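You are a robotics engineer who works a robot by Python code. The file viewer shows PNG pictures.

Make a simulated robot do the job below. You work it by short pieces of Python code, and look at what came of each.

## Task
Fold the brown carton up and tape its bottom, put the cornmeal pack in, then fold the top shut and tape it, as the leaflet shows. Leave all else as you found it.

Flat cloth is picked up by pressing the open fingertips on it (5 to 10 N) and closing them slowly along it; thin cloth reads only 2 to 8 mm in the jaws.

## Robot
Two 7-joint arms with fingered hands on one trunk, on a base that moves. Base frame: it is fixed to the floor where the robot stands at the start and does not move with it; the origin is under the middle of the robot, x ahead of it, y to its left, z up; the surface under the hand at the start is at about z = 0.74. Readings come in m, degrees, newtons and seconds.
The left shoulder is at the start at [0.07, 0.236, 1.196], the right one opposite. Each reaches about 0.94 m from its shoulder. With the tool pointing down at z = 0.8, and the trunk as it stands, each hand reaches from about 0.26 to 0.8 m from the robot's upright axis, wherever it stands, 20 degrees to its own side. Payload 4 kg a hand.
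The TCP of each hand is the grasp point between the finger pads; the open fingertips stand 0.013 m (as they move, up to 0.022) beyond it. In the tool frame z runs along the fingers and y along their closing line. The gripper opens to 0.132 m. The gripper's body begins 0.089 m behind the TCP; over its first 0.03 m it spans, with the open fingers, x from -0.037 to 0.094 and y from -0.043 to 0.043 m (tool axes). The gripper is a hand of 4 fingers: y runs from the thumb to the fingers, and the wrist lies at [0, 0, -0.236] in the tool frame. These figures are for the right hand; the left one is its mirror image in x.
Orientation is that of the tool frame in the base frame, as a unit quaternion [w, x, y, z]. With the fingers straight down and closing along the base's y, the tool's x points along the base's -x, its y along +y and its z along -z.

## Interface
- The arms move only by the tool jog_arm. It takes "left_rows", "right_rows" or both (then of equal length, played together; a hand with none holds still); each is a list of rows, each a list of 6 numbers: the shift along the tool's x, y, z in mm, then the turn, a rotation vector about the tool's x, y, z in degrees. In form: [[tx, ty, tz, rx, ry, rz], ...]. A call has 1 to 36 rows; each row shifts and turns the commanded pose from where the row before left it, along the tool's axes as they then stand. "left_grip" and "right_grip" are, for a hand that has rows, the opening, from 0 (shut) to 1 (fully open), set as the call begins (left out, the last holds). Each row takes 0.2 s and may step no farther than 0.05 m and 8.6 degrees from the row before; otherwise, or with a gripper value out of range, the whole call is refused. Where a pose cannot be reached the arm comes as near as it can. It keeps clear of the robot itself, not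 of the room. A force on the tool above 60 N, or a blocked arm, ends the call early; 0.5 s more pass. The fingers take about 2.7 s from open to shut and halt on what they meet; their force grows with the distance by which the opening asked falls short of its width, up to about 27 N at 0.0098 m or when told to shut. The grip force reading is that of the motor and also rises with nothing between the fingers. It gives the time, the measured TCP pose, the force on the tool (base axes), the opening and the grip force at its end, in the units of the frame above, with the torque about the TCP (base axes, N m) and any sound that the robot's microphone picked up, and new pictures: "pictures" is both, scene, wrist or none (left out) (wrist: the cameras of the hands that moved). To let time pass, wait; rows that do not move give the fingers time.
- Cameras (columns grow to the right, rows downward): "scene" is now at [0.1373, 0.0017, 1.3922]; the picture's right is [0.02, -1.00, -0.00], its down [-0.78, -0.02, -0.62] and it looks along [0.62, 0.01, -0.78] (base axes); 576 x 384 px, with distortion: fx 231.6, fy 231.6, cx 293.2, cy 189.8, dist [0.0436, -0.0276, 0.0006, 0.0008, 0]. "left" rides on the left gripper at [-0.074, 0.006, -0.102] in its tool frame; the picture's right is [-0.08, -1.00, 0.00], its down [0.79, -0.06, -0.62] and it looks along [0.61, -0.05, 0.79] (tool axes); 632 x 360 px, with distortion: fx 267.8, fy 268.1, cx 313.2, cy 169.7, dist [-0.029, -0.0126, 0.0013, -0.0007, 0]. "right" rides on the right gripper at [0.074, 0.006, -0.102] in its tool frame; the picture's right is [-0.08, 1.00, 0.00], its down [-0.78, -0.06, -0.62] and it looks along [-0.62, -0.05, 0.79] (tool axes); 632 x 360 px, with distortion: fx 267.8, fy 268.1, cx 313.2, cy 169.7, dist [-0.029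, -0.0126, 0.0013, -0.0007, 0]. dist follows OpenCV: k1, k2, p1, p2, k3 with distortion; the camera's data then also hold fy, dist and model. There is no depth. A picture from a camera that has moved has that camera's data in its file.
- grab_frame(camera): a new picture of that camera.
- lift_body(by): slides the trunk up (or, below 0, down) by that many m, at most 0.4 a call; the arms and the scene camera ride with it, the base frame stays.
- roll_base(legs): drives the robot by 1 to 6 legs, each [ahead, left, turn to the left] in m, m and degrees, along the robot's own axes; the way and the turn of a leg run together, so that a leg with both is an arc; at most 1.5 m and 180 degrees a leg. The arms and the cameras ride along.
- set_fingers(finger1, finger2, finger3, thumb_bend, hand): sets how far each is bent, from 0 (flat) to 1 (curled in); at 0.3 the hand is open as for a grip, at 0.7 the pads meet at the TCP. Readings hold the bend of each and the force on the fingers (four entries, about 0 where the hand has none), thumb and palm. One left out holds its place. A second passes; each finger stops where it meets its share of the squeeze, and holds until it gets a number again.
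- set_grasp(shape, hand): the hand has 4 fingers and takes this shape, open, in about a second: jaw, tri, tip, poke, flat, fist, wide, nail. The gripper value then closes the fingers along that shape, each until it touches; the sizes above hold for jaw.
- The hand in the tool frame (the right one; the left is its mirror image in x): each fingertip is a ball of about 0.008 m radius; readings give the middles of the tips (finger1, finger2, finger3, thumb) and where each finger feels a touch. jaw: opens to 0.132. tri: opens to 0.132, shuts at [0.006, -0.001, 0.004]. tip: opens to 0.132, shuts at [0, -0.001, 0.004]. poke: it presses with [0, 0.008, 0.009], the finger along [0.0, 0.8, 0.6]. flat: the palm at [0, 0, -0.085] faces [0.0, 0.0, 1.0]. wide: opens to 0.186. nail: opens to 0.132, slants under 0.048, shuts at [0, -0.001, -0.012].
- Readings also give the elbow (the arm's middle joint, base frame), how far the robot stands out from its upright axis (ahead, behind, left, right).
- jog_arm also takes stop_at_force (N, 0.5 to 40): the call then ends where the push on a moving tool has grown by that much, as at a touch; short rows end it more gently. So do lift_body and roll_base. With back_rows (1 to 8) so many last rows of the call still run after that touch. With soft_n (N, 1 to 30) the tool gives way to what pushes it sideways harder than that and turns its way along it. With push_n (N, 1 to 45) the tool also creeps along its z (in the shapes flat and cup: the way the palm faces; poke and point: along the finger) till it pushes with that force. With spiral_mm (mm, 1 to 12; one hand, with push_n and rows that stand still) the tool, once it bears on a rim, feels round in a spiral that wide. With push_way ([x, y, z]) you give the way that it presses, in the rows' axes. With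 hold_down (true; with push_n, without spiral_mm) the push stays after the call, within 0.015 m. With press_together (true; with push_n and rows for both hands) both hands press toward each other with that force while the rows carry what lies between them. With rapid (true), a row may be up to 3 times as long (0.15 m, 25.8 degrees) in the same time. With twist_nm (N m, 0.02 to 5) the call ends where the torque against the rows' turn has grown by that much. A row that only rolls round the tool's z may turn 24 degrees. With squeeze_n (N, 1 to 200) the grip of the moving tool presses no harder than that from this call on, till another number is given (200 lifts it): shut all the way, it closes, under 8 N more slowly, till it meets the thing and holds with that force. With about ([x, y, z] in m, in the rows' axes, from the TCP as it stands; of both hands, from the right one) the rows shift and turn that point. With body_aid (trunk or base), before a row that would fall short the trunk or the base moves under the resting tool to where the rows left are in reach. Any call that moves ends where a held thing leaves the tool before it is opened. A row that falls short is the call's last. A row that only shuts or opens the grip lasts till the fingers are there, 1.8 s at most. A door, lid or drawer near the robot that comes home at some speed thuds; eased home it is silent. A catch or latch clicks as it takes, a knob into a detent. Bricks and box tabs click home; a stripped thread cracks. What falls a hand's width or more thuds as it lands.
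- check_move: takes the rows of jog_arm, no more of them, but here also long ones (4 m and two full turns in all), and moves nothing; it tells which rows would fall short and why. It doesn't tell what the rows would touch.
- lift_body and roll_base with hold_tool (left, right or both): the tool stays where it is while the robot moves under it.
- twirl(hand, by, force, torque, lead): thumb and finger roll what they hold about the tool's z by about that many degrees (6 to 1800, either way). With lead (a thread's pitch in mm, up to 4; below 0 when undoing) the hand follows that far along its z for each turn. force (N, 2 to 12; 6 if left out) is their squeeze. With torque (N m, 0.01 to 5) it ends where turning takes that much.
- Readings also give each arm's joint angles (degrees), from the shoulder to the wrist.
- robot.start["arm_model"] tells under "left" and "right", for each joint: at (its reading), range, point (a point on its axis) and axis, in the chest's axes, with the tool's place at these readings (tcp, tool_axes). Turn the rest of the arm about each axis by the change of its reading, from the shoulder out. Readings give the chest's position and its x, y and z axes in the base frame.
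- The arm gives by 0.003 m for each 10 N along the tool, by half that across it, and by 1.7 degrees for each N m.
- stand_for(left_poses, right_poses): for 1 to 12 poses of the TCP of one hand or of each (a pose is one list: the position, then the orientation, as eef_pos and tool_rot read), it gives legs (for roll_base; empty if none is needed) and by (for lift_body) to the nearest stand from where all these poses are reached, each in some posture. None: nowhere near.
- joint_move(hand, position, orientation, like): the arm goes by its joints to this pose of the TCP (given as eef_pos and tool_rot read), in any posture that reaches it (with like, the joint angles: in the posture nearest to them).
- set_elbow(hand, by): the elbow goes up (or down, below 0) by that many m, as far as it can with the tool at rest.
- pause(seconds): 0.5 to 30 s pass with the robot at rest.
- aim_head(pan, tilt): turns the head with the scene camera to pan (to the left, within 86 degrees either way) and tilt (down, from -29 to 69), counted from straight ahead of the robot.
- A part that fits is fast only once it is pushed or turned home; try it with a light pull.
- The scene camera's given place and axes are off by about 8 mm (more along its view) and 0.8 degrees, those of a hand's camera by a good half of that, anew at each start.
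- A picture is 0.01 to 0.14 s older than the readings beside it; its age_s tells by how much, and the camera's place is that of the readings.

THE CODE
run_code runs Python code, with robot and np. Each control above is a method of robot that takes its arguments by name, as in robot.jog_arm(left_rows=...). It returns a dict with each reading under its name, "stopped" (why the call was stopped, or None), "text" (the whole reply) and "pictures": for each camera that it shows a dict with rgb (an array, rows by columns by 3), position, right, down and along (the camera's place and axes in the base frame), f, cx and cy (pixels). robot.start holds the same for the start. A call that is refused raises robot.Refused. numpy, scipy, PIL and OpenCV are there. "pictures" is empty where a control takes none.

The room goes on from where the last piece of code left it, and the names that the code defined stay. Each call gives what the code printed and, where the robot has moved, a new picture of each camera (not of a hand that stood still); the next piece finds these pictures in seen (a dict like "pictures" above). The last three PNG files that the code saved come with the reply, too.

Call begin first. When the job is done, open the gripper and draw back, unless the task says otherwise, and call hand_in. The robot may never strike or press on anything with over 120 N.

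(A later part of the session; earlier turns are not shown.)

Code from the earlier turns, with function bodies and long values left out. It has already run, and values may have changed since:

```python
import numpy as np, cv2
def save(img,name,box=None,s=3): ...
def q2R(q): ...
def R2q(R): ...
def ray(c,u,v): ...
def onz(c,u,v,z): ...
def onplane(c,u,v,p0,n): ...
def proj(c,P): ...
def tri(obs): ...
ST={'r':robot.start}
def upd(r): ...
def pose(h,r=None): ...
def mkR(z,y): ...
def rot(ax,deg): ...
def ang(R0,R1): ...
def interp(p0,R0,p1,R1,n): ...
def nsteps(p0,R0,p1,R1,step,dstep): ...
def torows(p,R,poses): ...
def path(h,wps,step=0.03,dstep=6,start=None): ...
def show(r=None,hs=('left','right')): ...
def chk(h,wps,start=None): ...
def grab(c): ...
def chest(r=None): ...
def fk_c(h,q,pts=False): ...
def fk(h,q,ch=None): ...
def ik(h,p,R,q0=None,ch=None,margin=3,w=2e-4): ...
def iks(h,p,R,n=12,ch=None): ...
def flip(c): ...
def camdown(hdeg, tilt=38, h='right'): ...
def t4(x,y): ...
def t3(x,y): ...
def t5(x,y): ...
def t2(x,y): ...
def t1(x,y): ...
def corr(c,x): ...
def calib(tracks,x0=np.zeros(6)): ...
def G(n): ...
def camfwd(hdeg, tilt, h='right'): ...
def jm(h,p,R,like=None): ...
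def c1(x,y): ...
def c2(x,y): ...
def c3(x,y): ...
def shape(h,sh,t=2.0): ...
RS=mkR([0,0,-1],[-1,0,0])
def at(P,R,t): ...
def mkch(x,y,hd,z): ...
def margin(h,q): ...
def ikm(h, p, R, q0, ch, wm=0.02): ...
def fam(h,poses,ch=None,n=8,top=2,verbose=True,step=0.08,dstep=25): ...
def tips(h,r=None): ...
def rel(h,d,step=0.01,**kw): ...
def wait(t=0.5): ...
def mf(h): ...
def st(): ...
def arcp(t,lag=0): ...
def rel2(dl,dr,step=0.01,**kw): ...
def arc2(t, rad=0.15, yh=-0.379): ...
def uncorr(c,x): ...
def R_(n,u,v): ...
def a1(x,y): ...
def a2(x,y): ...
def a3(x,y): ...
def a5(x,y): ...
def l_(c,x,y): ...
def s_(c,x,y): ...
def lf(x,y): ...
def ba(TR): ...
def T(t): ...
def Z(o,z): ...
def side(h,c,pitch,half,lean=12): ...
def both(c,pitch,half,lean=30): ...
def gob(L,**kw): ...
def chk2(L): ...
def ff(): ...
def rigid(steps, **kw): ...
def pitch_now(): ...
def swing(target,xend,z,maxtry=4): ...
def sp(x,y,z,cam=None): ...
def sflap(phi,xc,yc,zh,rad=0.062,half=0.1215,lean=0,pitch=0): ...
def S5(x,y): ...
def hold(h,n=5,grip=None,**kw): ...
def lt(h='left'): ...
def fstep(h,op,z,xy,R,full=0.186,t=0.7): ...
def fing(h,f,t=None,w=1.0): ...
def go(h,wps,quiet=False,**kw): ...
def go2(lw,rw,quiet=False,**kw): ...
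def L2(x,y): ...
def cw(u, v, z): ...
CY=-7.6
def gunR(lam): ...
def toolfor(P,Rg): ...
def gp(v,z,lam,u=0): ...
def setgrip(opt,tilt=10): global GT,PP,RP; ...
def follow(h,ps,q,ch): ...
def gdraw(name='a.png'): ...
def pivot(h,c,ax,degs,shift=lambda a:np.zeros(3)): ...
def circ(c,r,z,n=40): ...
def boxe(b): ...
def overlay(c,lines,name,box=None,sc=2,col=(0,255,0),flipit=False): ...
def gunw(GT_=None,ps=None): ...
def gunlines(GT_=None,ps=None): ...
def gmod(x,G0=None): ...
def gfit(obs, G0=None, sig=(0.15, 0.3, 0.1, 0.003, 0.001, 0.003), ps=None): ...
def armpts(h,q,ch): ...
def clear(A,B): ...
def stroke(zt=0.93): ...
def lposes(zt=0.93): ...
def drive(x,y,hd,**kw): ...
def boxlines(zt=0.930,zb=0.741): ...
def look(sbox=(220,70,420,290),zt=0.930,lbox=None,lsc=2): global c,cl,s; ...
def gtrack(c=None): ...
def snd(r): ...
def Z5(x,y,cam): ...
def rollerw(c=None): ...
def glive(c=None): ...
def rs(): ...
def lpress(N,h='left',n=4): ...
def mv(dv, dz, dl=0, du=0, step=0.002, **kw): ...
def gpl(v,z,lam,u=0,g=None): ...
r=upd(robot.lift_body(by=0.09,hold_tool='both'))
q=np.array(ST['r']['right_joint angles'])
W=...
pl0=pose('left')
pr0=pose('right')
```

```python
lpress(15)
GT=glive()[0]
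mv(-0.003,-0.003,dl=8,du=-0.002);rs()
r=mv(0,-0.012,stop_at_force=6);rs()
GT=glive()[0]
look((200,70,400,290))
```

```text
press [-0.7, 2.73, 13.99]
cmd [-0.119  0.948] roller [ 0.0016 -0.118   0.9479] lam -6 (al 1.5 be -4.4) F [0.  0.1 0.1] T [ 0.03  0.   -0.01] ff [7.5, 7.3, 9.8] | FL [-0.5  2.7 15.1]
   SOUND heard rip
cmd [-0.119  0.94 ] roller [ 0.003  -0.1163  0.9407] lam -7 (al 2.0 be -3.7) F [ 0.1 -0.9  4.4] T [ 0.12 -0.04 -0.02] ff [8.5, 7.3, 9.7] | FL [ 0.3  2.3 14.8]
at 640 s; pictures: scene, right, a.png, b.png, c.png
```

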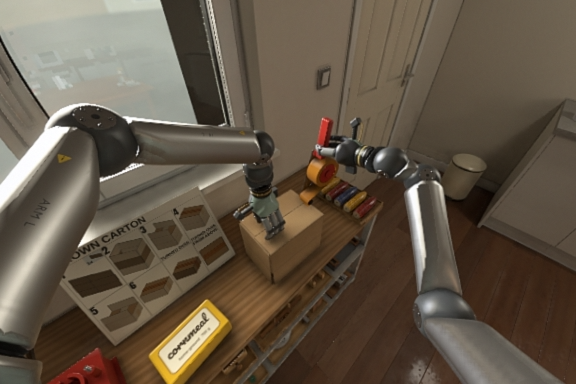

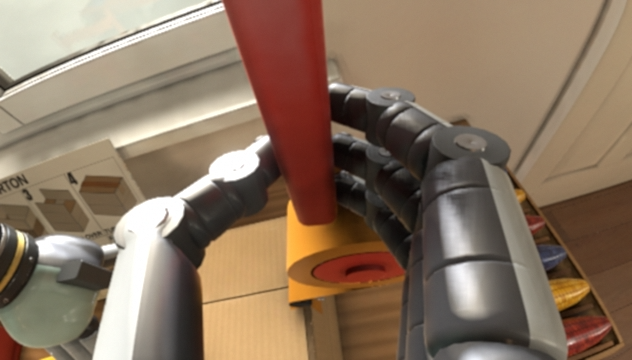

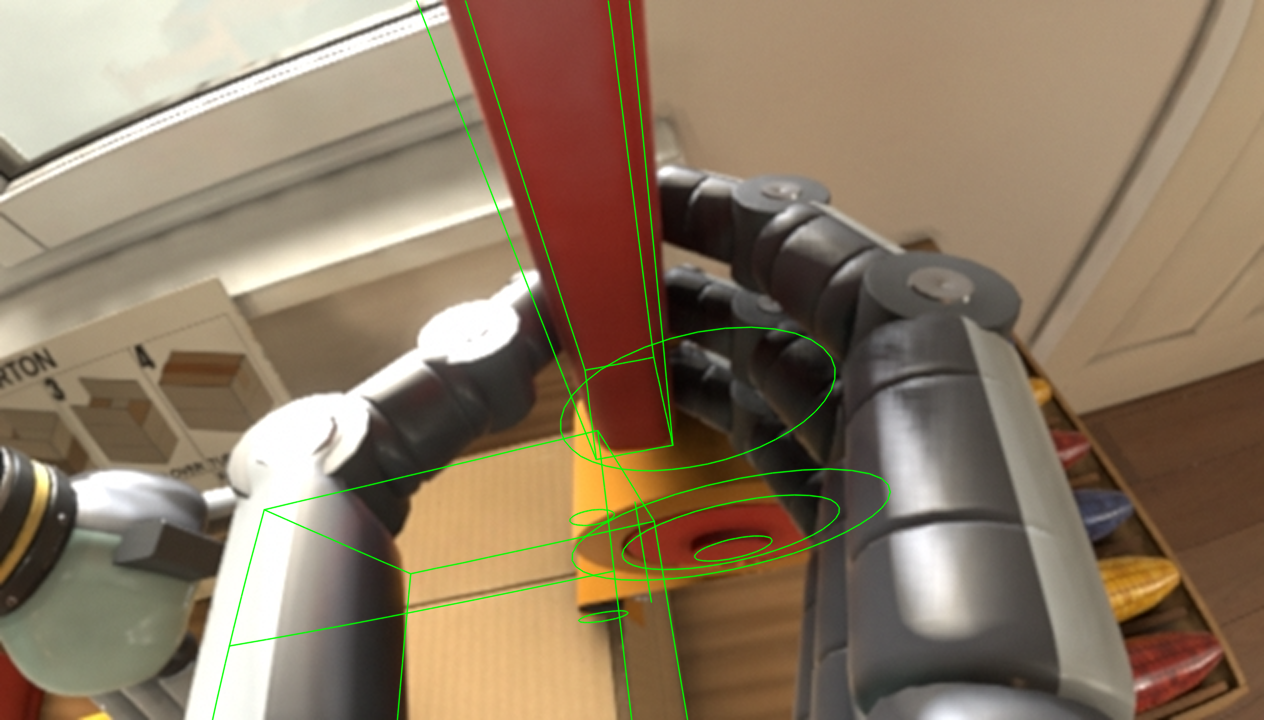

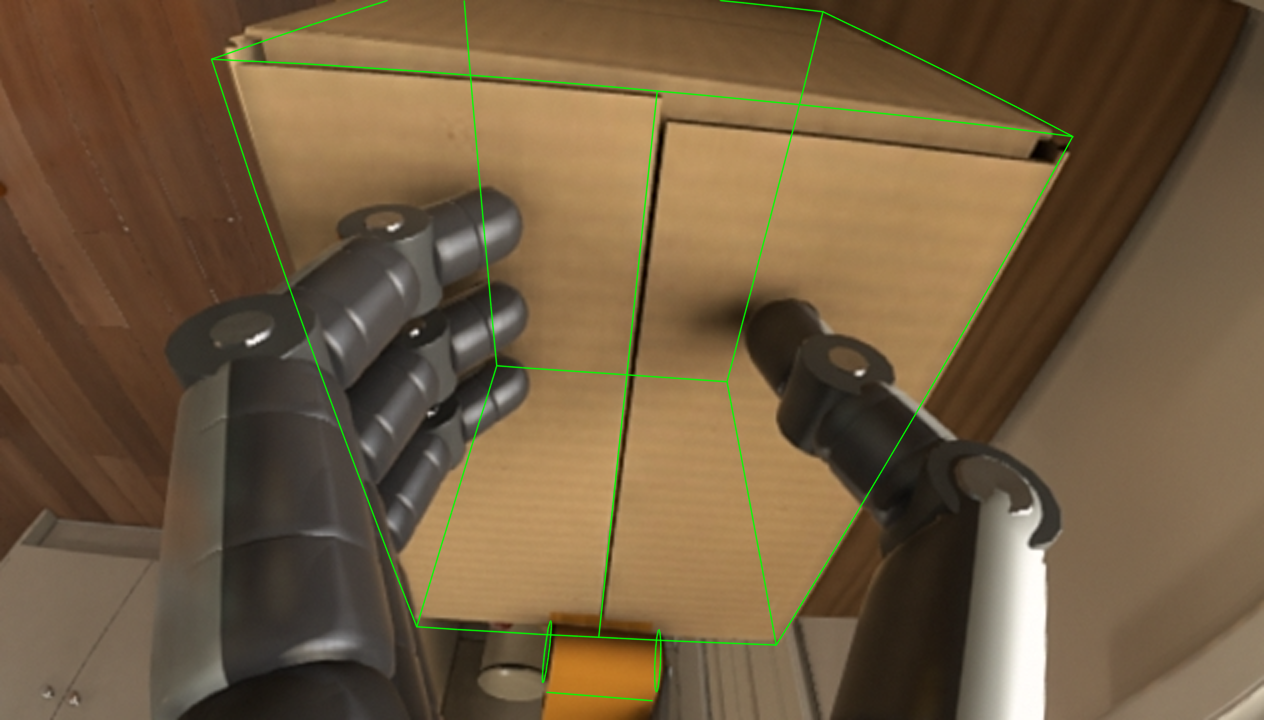

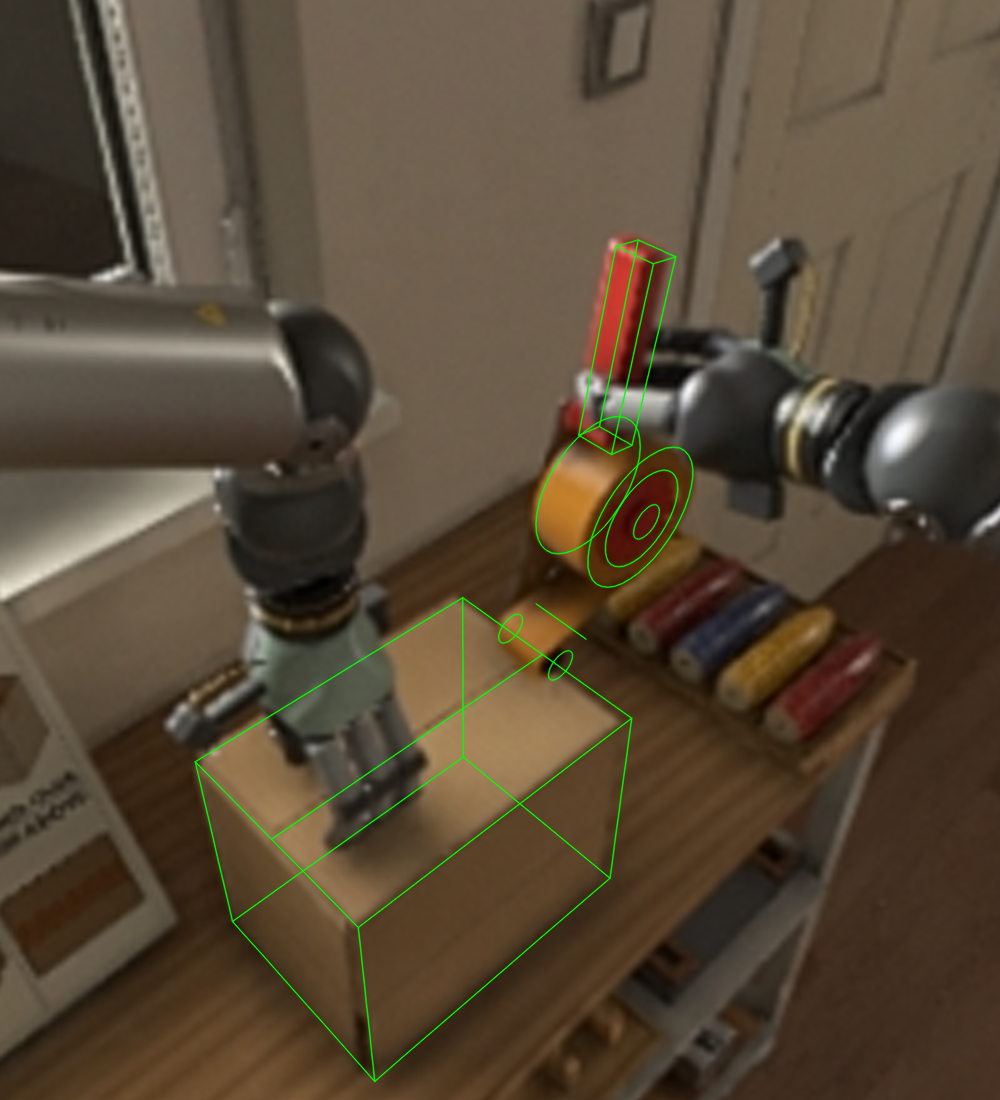

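```python
def gF():
    return rot('z',-CY)@np.array(mf('right'))+[0,0,4.1]
def roll(vend,lam_end=None,N=8,dv=0.01,u0=0.002,k=0.0003):
    d=rs()
    while d[1]<vend-0.003:
        F=gF();s=min(dv,vend-d[1]);g=glive()[0];P,Rg=gunw(g);lam=np.degrees(np.arctan2(Rg[:,0]@(rot('z',CY)@np.array([0,1.,0])),Rg[2,0]))
        dl=0 if lam_end is None else float(np.clip((lam_end-lam)*s/(vend-d[1]),-5,5))
        r=mv(s,float(np.clip((F[2]-N)*k,-0.0025,0.002)),dl=dl,du=float(np.clip((u0-d[0])*0.3,-0.001,0.001)),step=0.003)
        d=rs()
        if abs(gF()[1])>9 or abs(glive()[2])>14: print('abort');break
mv(0,-0.0012);
roll(-0.065,0)
GT=glive()[0]
look((200,70,400,290))
```

```text
cmd [-0.115  0.938] roller [-0.0008 -0.1086  0.9402] lam -9 (al 1.0 be -2.0) F [ 0.1 -0.2  3.4] T [ 0.25  0.   -0.02] ff [8.9, 7.2, 9.1] | FL [ 0.1  1.6 15.1]
   SOUND heard rip
cmd [-0.105  0.938] roller [ 0.001  -0.0967  0.9399] lam -8 (al 1.1 be -1.4) F [ 0.4 -0.8  6.8] T [0.27 0.01 0.  ] ff [9.7, 7.2, 8.7] | FL [ 0.2  1.4 15. ]
cmd [-0.093  0.935] roller [ 0.0024 -0.0832  0.9375] lam -5 (al 0.7 be -1.0) F [-0.3 -0.8  7.6] T [ 0.29  0.04 -0.02] ff [9.8, 7.4, 8.9] | FL [ 0.1  2.  14.8]
   SOUND heard rip
cmd [-0.086  0.939] roller [ 0.0008 -0.077   0.9401] lam -2 (al 0.7 be -1.4) F [-0.2 -0.4  7.3] T [ 0.19  0.03 -0.01] ff [9.0, 7.3, 9.4] | FL [-0.2  2.  14.4]
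cmd [-0.075  0.939] roller [-0.0002 -0.0673  0.9406] lam 0 (al 0.2 be -1.7) F [-0.2 -0.8  8.9] T [0.19 0.04 0.01] ff [9.7, 7.4, 9.3] | FL [-0.5  1.4 15. ]
at 648 s; pictures: scene, right, a.png, b.png, c.png
```

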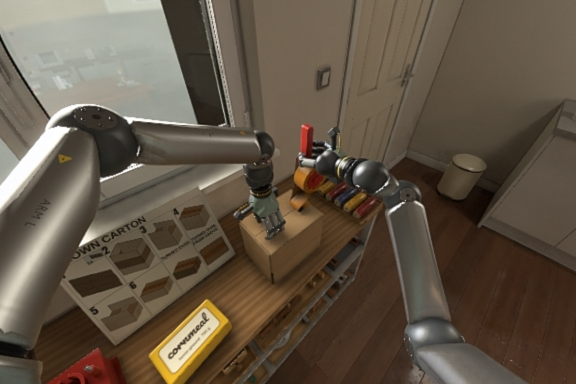

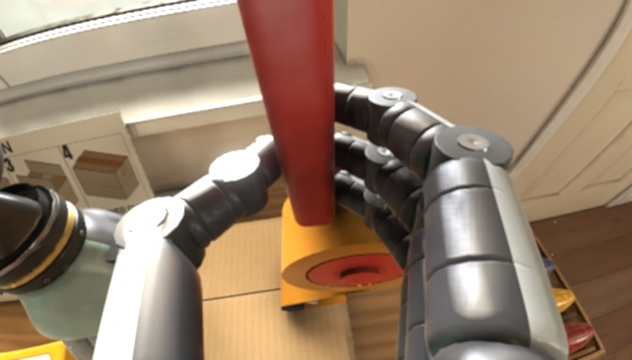

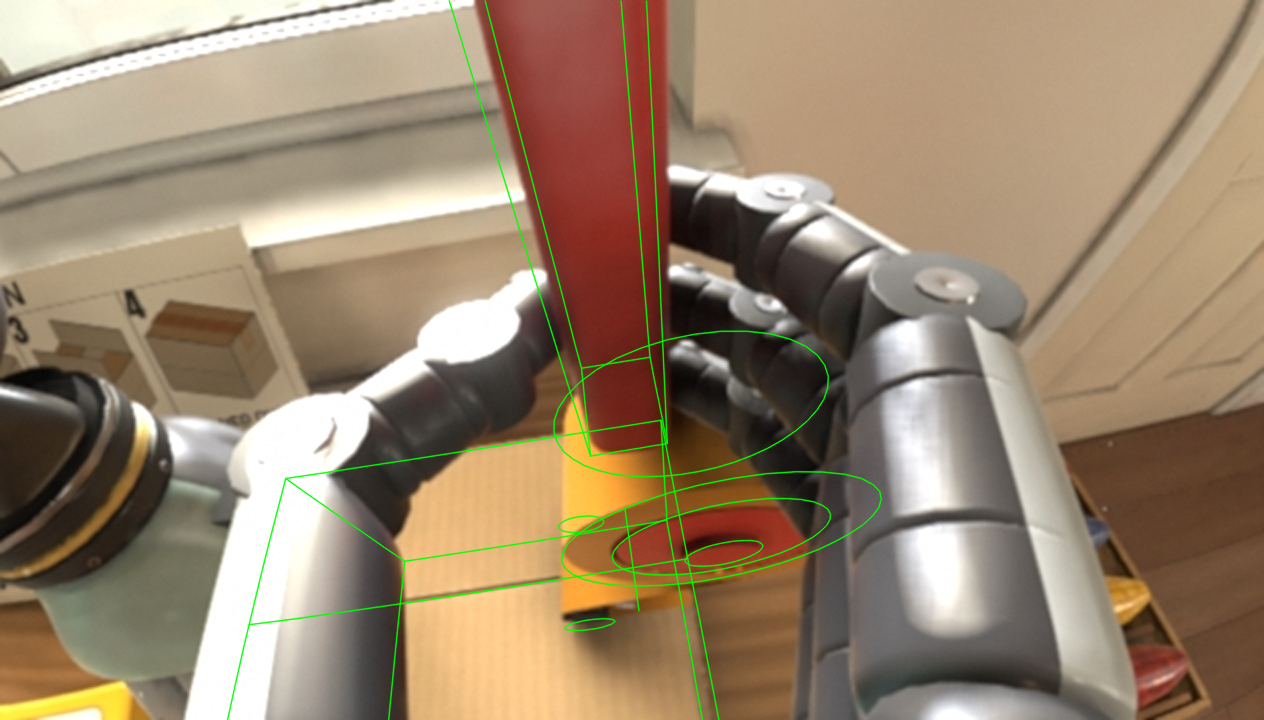

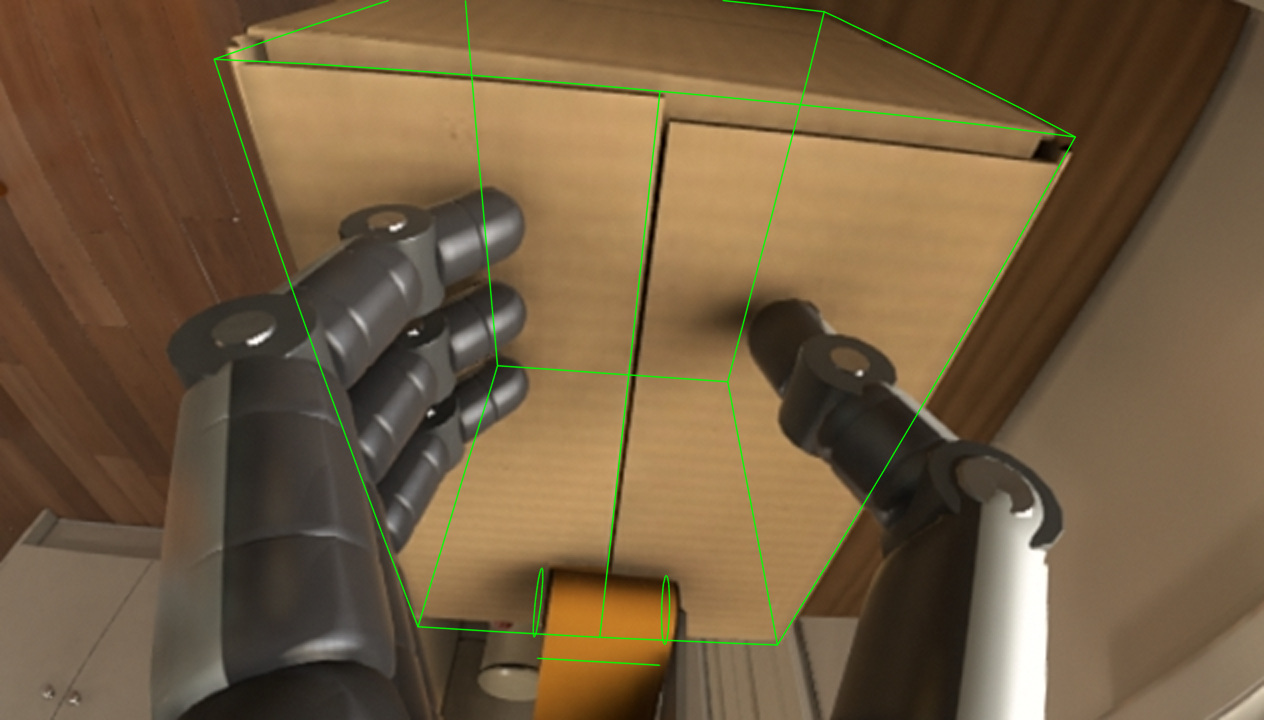

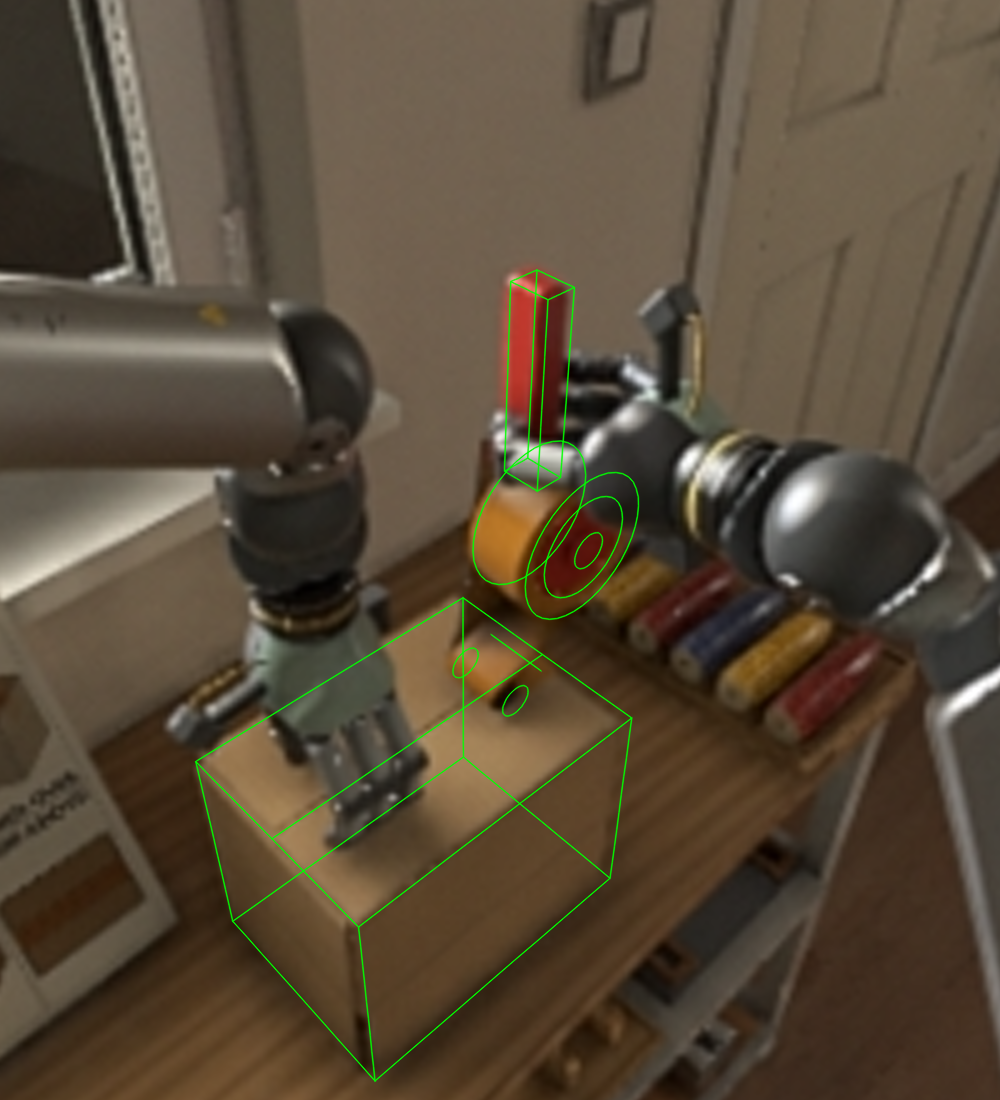

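```python
roll(-0.04,0)
GT=glive()[0]
pl,Rl=pose('left');pr,Rr=pose('right')
up=np.array([0,0,0.04])
L1=lposes()[1]
Lw=[(pl+up,Rl),(L1[0]+up,L1[1]),L1]
Rw=[gp(0.0,0.94,8),gp(0.04,0.94,20),gp(0.08,0.94,32),gp(0.12,0.94,45),gp(0.135,0.92,65),gp(0.135,0.88,72),gp(0.135,0.88,35)]
r=robot.check_move(left_rows=torows(pl,Rl,Lw+[L1]*len(Rw)),right_rows=torows(pr,Rr,[(pr,Rr)]*3+Rw));print(r['text'])
look((200,70,400,290))
```

```text
cmd [-0.067  0.941] roller [ 0.     -0.0673  0.9406] lam 0 (al 0.2 be -1.7) F [-0.2 -1.4  9.2] T [ 0.24  0.04 -0.02] ff [9.7, 7.4, 9.3] | FL [-0.   1.  14.4]
cmd [-0.059  0.941] roller [-0.0019 -0.0598  0.9406] lam 0 (al 0.2 be -2.0) F [-0.1 -1.2  7.6] T [0.14 0.04 0.03] ff [9.2, 7.5, 9.6] | FL [-0.1  1.4 13.8]
   SOUND heard rip
cmd [-0.048  0.94 ] roller [-0.0003 -0.048   0.9401] lam 0 (al -0.2 be -1.7) F [ 0.4 -1.3  9.7] T [0.21 0.04 0.01] ff [9.5, 8.6, 9.2] | FL [ 0.2  1.4 14.2]
cmd [-0.037  0.939] roller [ 0.0016 -0.0372  0.9395] lam -0 (al 0.2 be -1.7) F [ 0.  -1.2  8.9] T [ 0.19  0.03 -0.04] ff [9.8, 8.6, 8.5] | FL [-0.4  2.  14.4]
right hand would fall short: row 9 (row 9: the arm would meet the robot's body; short by 0.011 m and 1.0 degrees; another posture of the arm reaches the last pose; with body_aid the robot looks for a place from which the rows are in reach)
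left fingertips at the last pose, as now bent (base frame): [[0.776, -0.182, 0.923], [0.773, -0.205, 0.928], [0.771, -0.227, 0.933], [0.843, -0.215, 0.923]]
right fingertips at the last pose, as now bent (base frame): [[0.703, -0.031, 1.091], [0.696, -0.042, 1.072], [0.688, -0.054, 1.054], [0.702, -0.016, 1.054]]
at 654 s; pictures: scene, right, a.png, b.png, c.png
```

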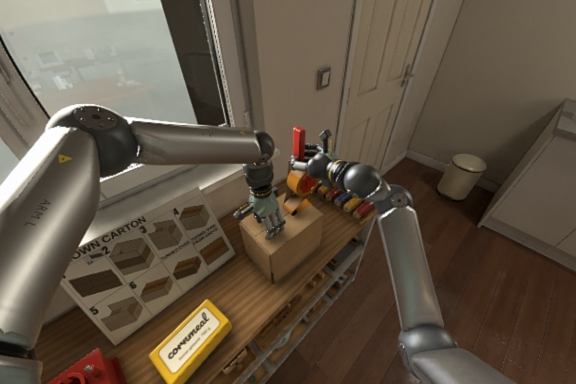

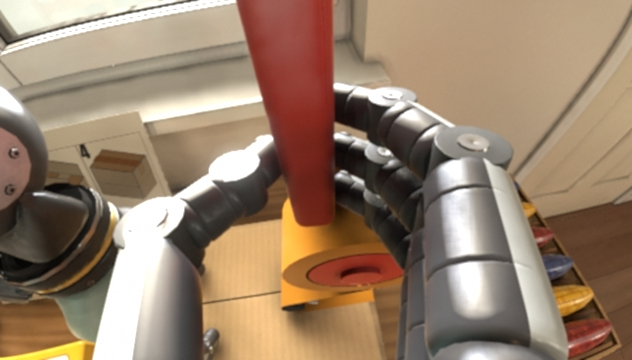

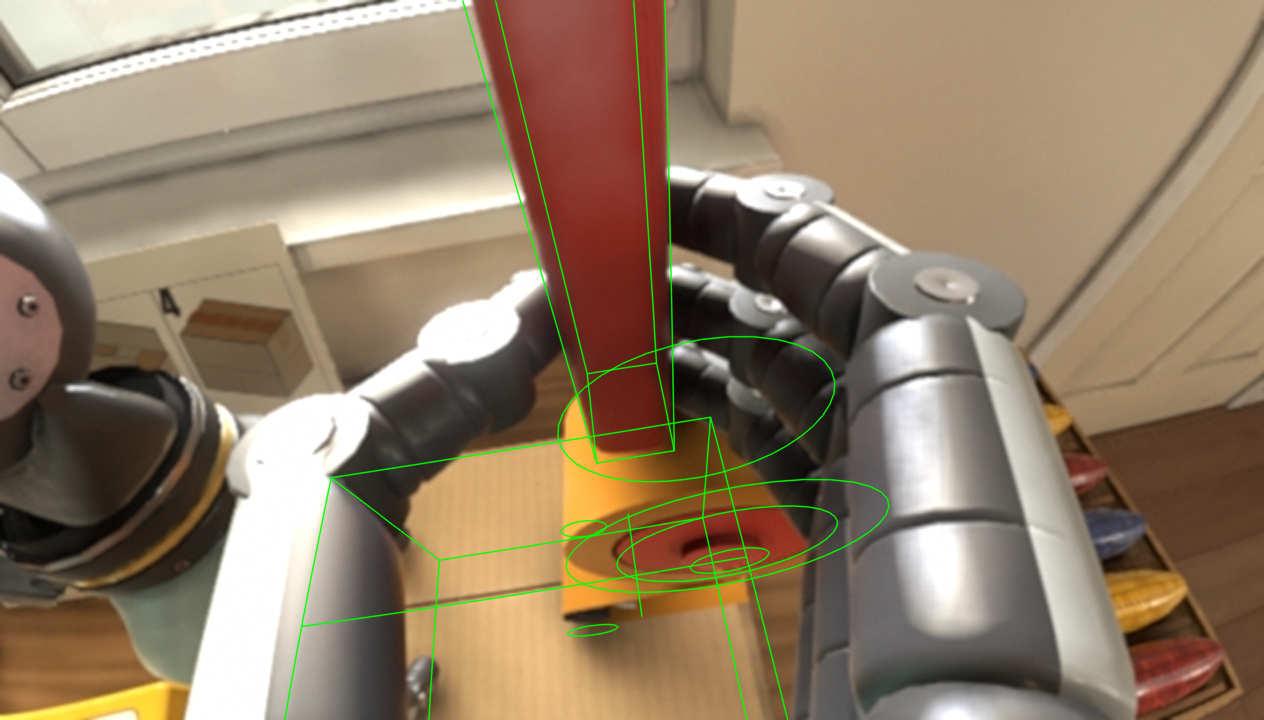

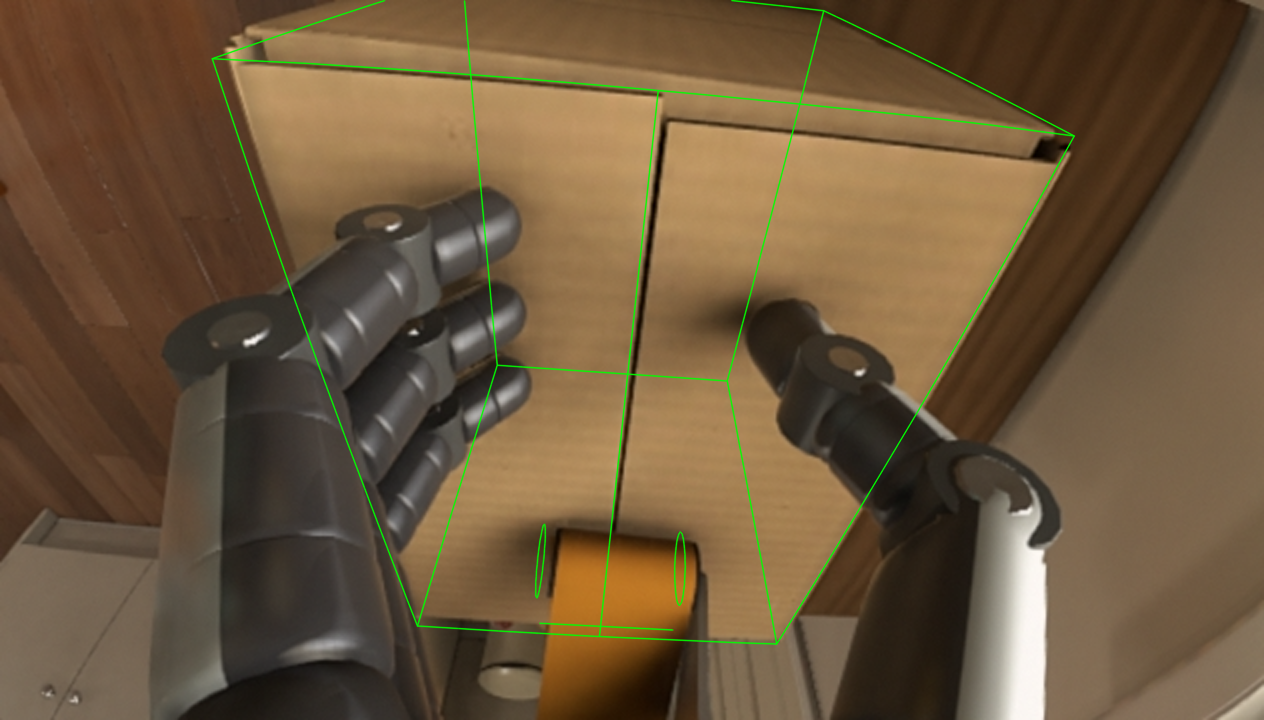

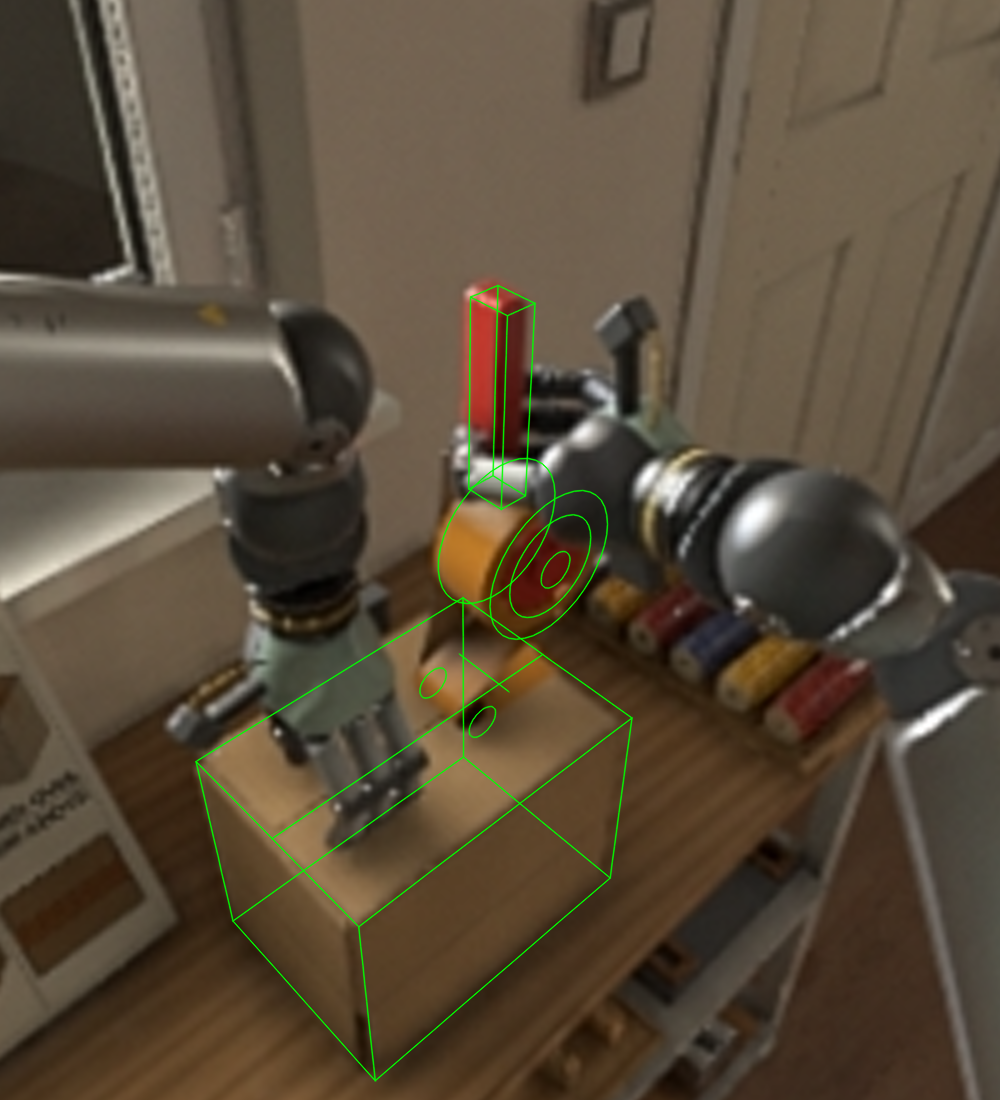

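```python
RL=rot('z',CY)@rot('x',-3)@rot('y',5)@RS
L1=at(cw(0.066,0.04,0.93+0.008+0.02),RL,np.array([0,0.074,0.005]))
print(L1[0]);ql=np.array(ST['r']['left_joint angles'])
for k in range(3): ql,e,a=ikm('left',*L1,ql,chest())
print(ql.round(0),e,a,margin('left',ql))
pl,Rl=pose('left');pr,Rr=pose('right')
Lw=[(pl+[0,0,0.025],Rl),(cw(0.07,0.07,0.966),RL),L1]
Rw=[gp(0.0,0.94,8),gp(0.04,0.94,20),gp(0.08,0.94,32),gp(0.12,0.94,45),gp(0.135,0.92,60),gp(0.135,0.88,65),gp(0.135,0.88,35)]
r=robot.check_move(left_rows=torows(pl,Rl,Lw+[L1]*len(Rw)),right_rows=torows(pr,Rr,[(pr,Rr)]*3+Rw));print(r['text'])
go('left',[Lw[0]],step=0.005);rs()
look((200,70,400,290))
```

```text
[ 0.8106 -0.2293  0.9565]
[  93.   -1. -146.   24.  -56.   56.   -3.] 0.002953684179950686 1.3683138190076105 1.0000000018170567
left hand would fall short: row 3, 4, 5, 6, 7, 8, 9, 10 (row 3: joint 3 at its end (1 is at the shoulder); short by 0.01 m and 0.0 degrees; another posture of the arm reaches the last pose; with body_aid the robot looks for a place from which the rows are in reach)
left fingertips at the last pose, as now bent (base frame): [[0.779, -0.202, 0.947], [0.776, -0.225, 0.948], [0.774, -0.248, 0.949], [0.846, -0.234, 0.942]]
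right fingertips at the last pose, as now bent (base frame): [[0.703, -0.03, 1.091], [0.696, -0.042, 1.072], [0.688, -0.054, 1.054], [0.702, -0.016, 1.054]]
L [ 0.6758 -0.1793  0.9605] z [-0.01  0.   -1.  ] y [-0.99  0.13  0.01] F [0.5, 0.3, 0.7] w 0.0522 gf 0.1 ff [0.0, 0.1, 0.0, 0.0, 0.0, 0.1]
cmd [-0.039  0.94 ] roller [ 0.0024 -0.0395  0.94  ] lam -1 (al 0.2 be -1.7) F [-0.  -0.9  9.1] T [ 0.23  0.07 -0.01] ff [9.6, 8.7, 8.5] | FL [-0.1 -0.1  0.2]
at 656 s; pictures: scene, left, a.png, b.png, c.png
```

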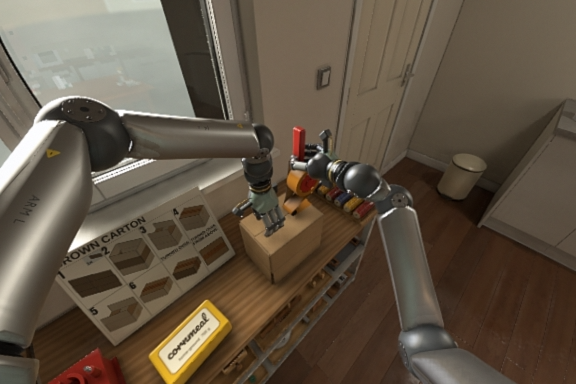

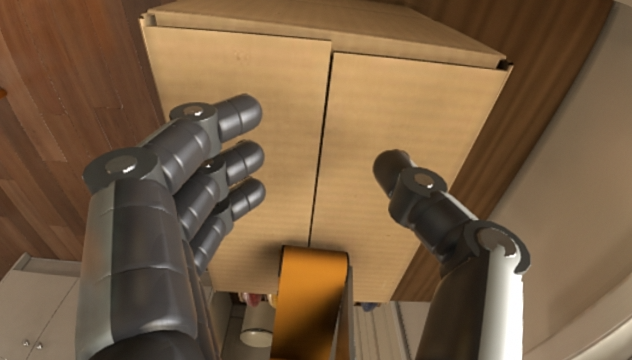

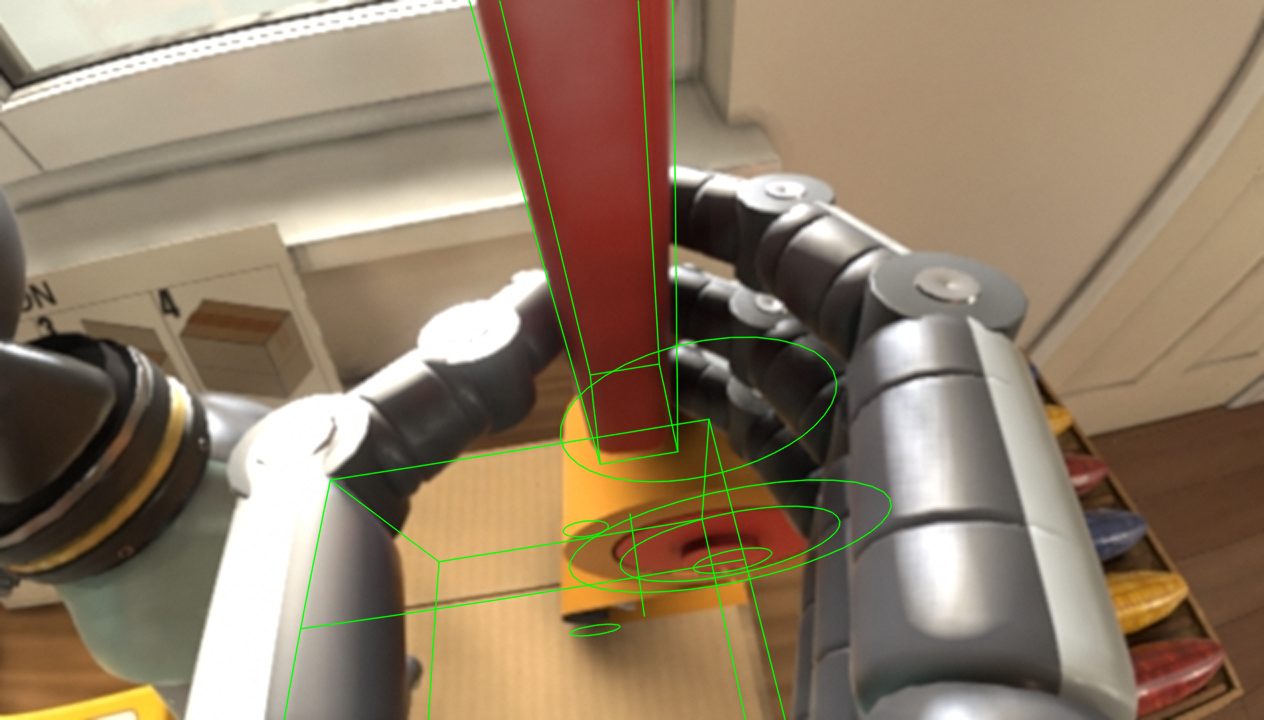

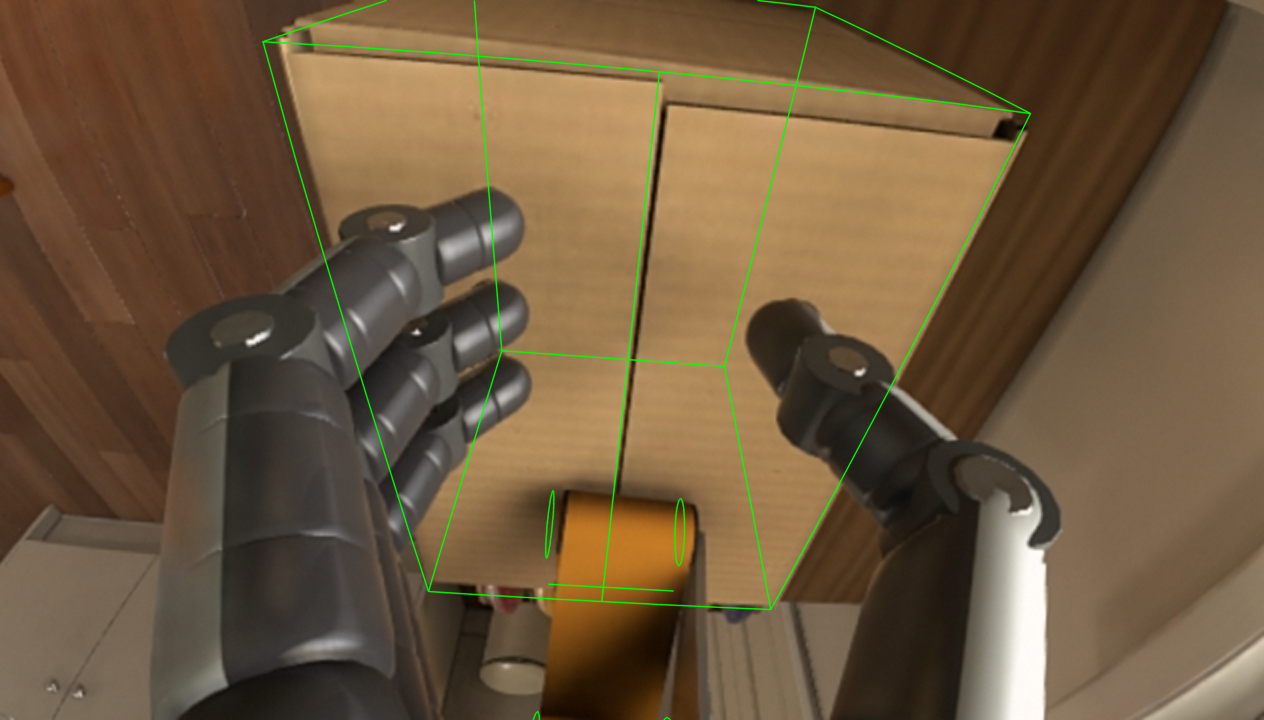

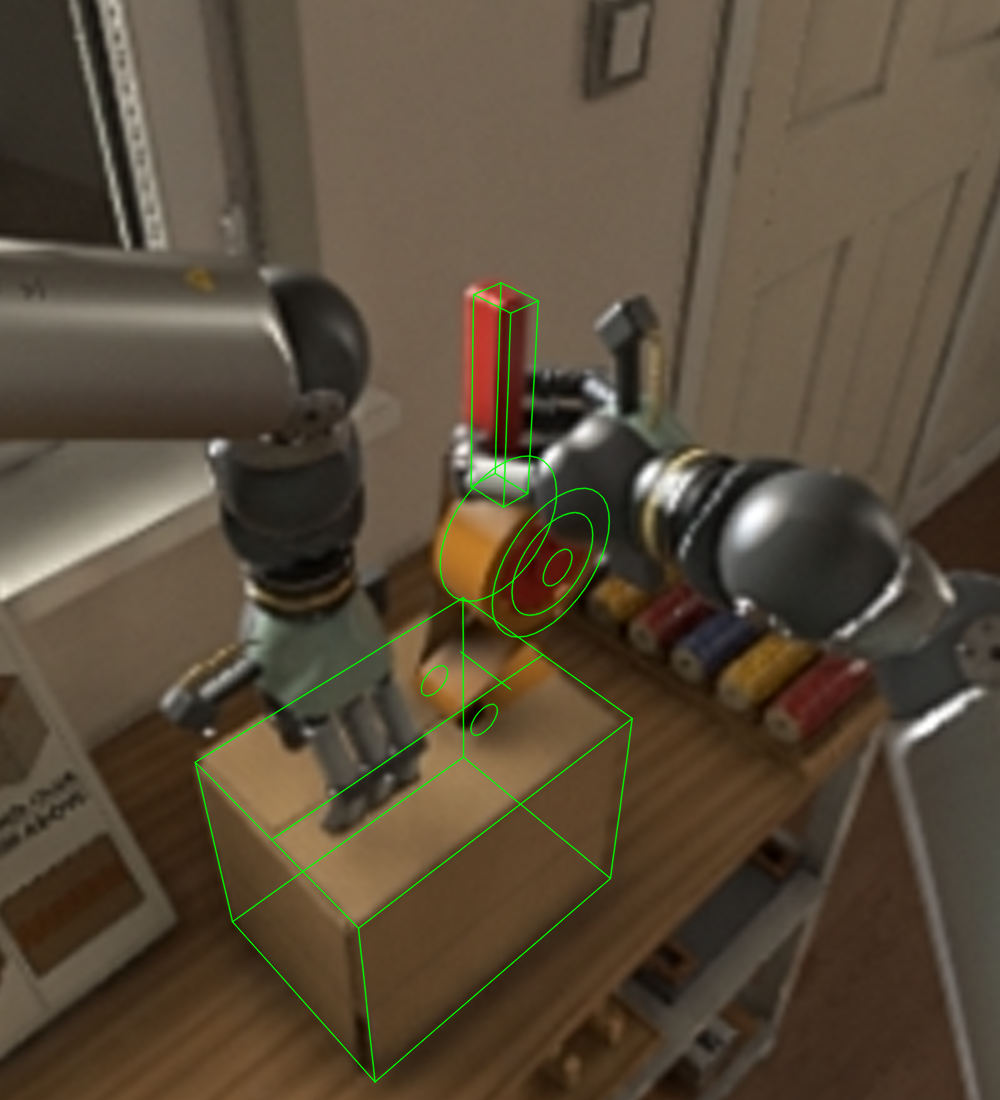

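```python
RL=rot('z',CY)@rot('x',-9)@rot('y',4)@RS
L1=at(cw(0.066,0.06,0.93+0.008+0.02),RL,np.array([0,0.074,0.005]))
print(L1[0]);ql=np.array(ST['r']['left_joint angles'])
for k in range(3): ql,e,a=ikm('left',*L1,ql,chest())
print(ql.round(0),e,a,margin('left',ql))
pl,Rl=pose('left');pr,Rr=pose('right')
Lw=[(cw(0.07,0.075,0.966),RL),L1]
Rw=[gp(0.0,0.94,8),gp(0.04,0.94,20),gp(0.08,0.94,32),gp(0.12,0.94,45),gp(0.135,0.92,60),gp(0.135,0.88,65),gp(0.135,0.88,35)]
r=robot.check_move(left_rows=torows(pl,Rl,Lw+[L1]*len(Rw)),right_rows=torows(pr,Rr,[(pr,Rr)]*2+Rw));print(r['text'])
if 'left hand would fall short' not in r['text']:
    go('left',Lw[:1],step=0.01,stop_at_force=5);go('left',Lw[1:],step=0.01,grip=1.0,stop_at_force=5);hold('left',4);tips('left')
rs()
look((200,70,400,290))
```

```text
[ 0.8133 -0.2094  0.9578]
[  96.   14. -123.   44.  -61.   32.   -8.] 9.27725583752163e-06 0.008017490689430912 22.63395436917719
every row is in reach
left fingertips at the last pose, as now bent (base frame): [[0.784, -0.184, 0.952], [0.781, -0.206, 0.956], [0.778, -0.229, 0.96], [0.85, -0.216, 0.952]]
right fingertips at the last pose, as now bent (base frame): [[0.704, -0.029, 1.091], [0.696, -0.04, 1.071], [0.689, -0.052, 1.054], [0.702, -0.014, 1.053]]
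L [ 0.7467 -0.1847  0.9669] z [-0.09 -0.15 -0.98] y [-0.99  0.15  0.07] F [0.1, 0.5, 0.6] w 0.0522 gf 0.1 ff [0.0, 0.1, 0.0, 0.1, 0.0, 0.0]
L [ 0.8131 -0.2113  0.9577] z [-0.09 -0.15 -0.99] y [-0.99  0.14  0.07] F [-0.4, -0.3, 0.4] w 0.1316 gf 0.0 ff [0.0, 0.1, 0.0, 0.0, 0.0, 0.0]
cmd [-0.039  0.94 ] roller [ 0.0027 -0.0392  0.9398] lam -1 (al 0.2 be -1.7) F [-0.2 -1.   9.2] T [0.21 0.06 0.06] ff [9.7, 8.9, 7.9] | FL [-0.1  0.1  0.3]
at 665 s; pictures: scene, left, a.png, b.png, c.png
```

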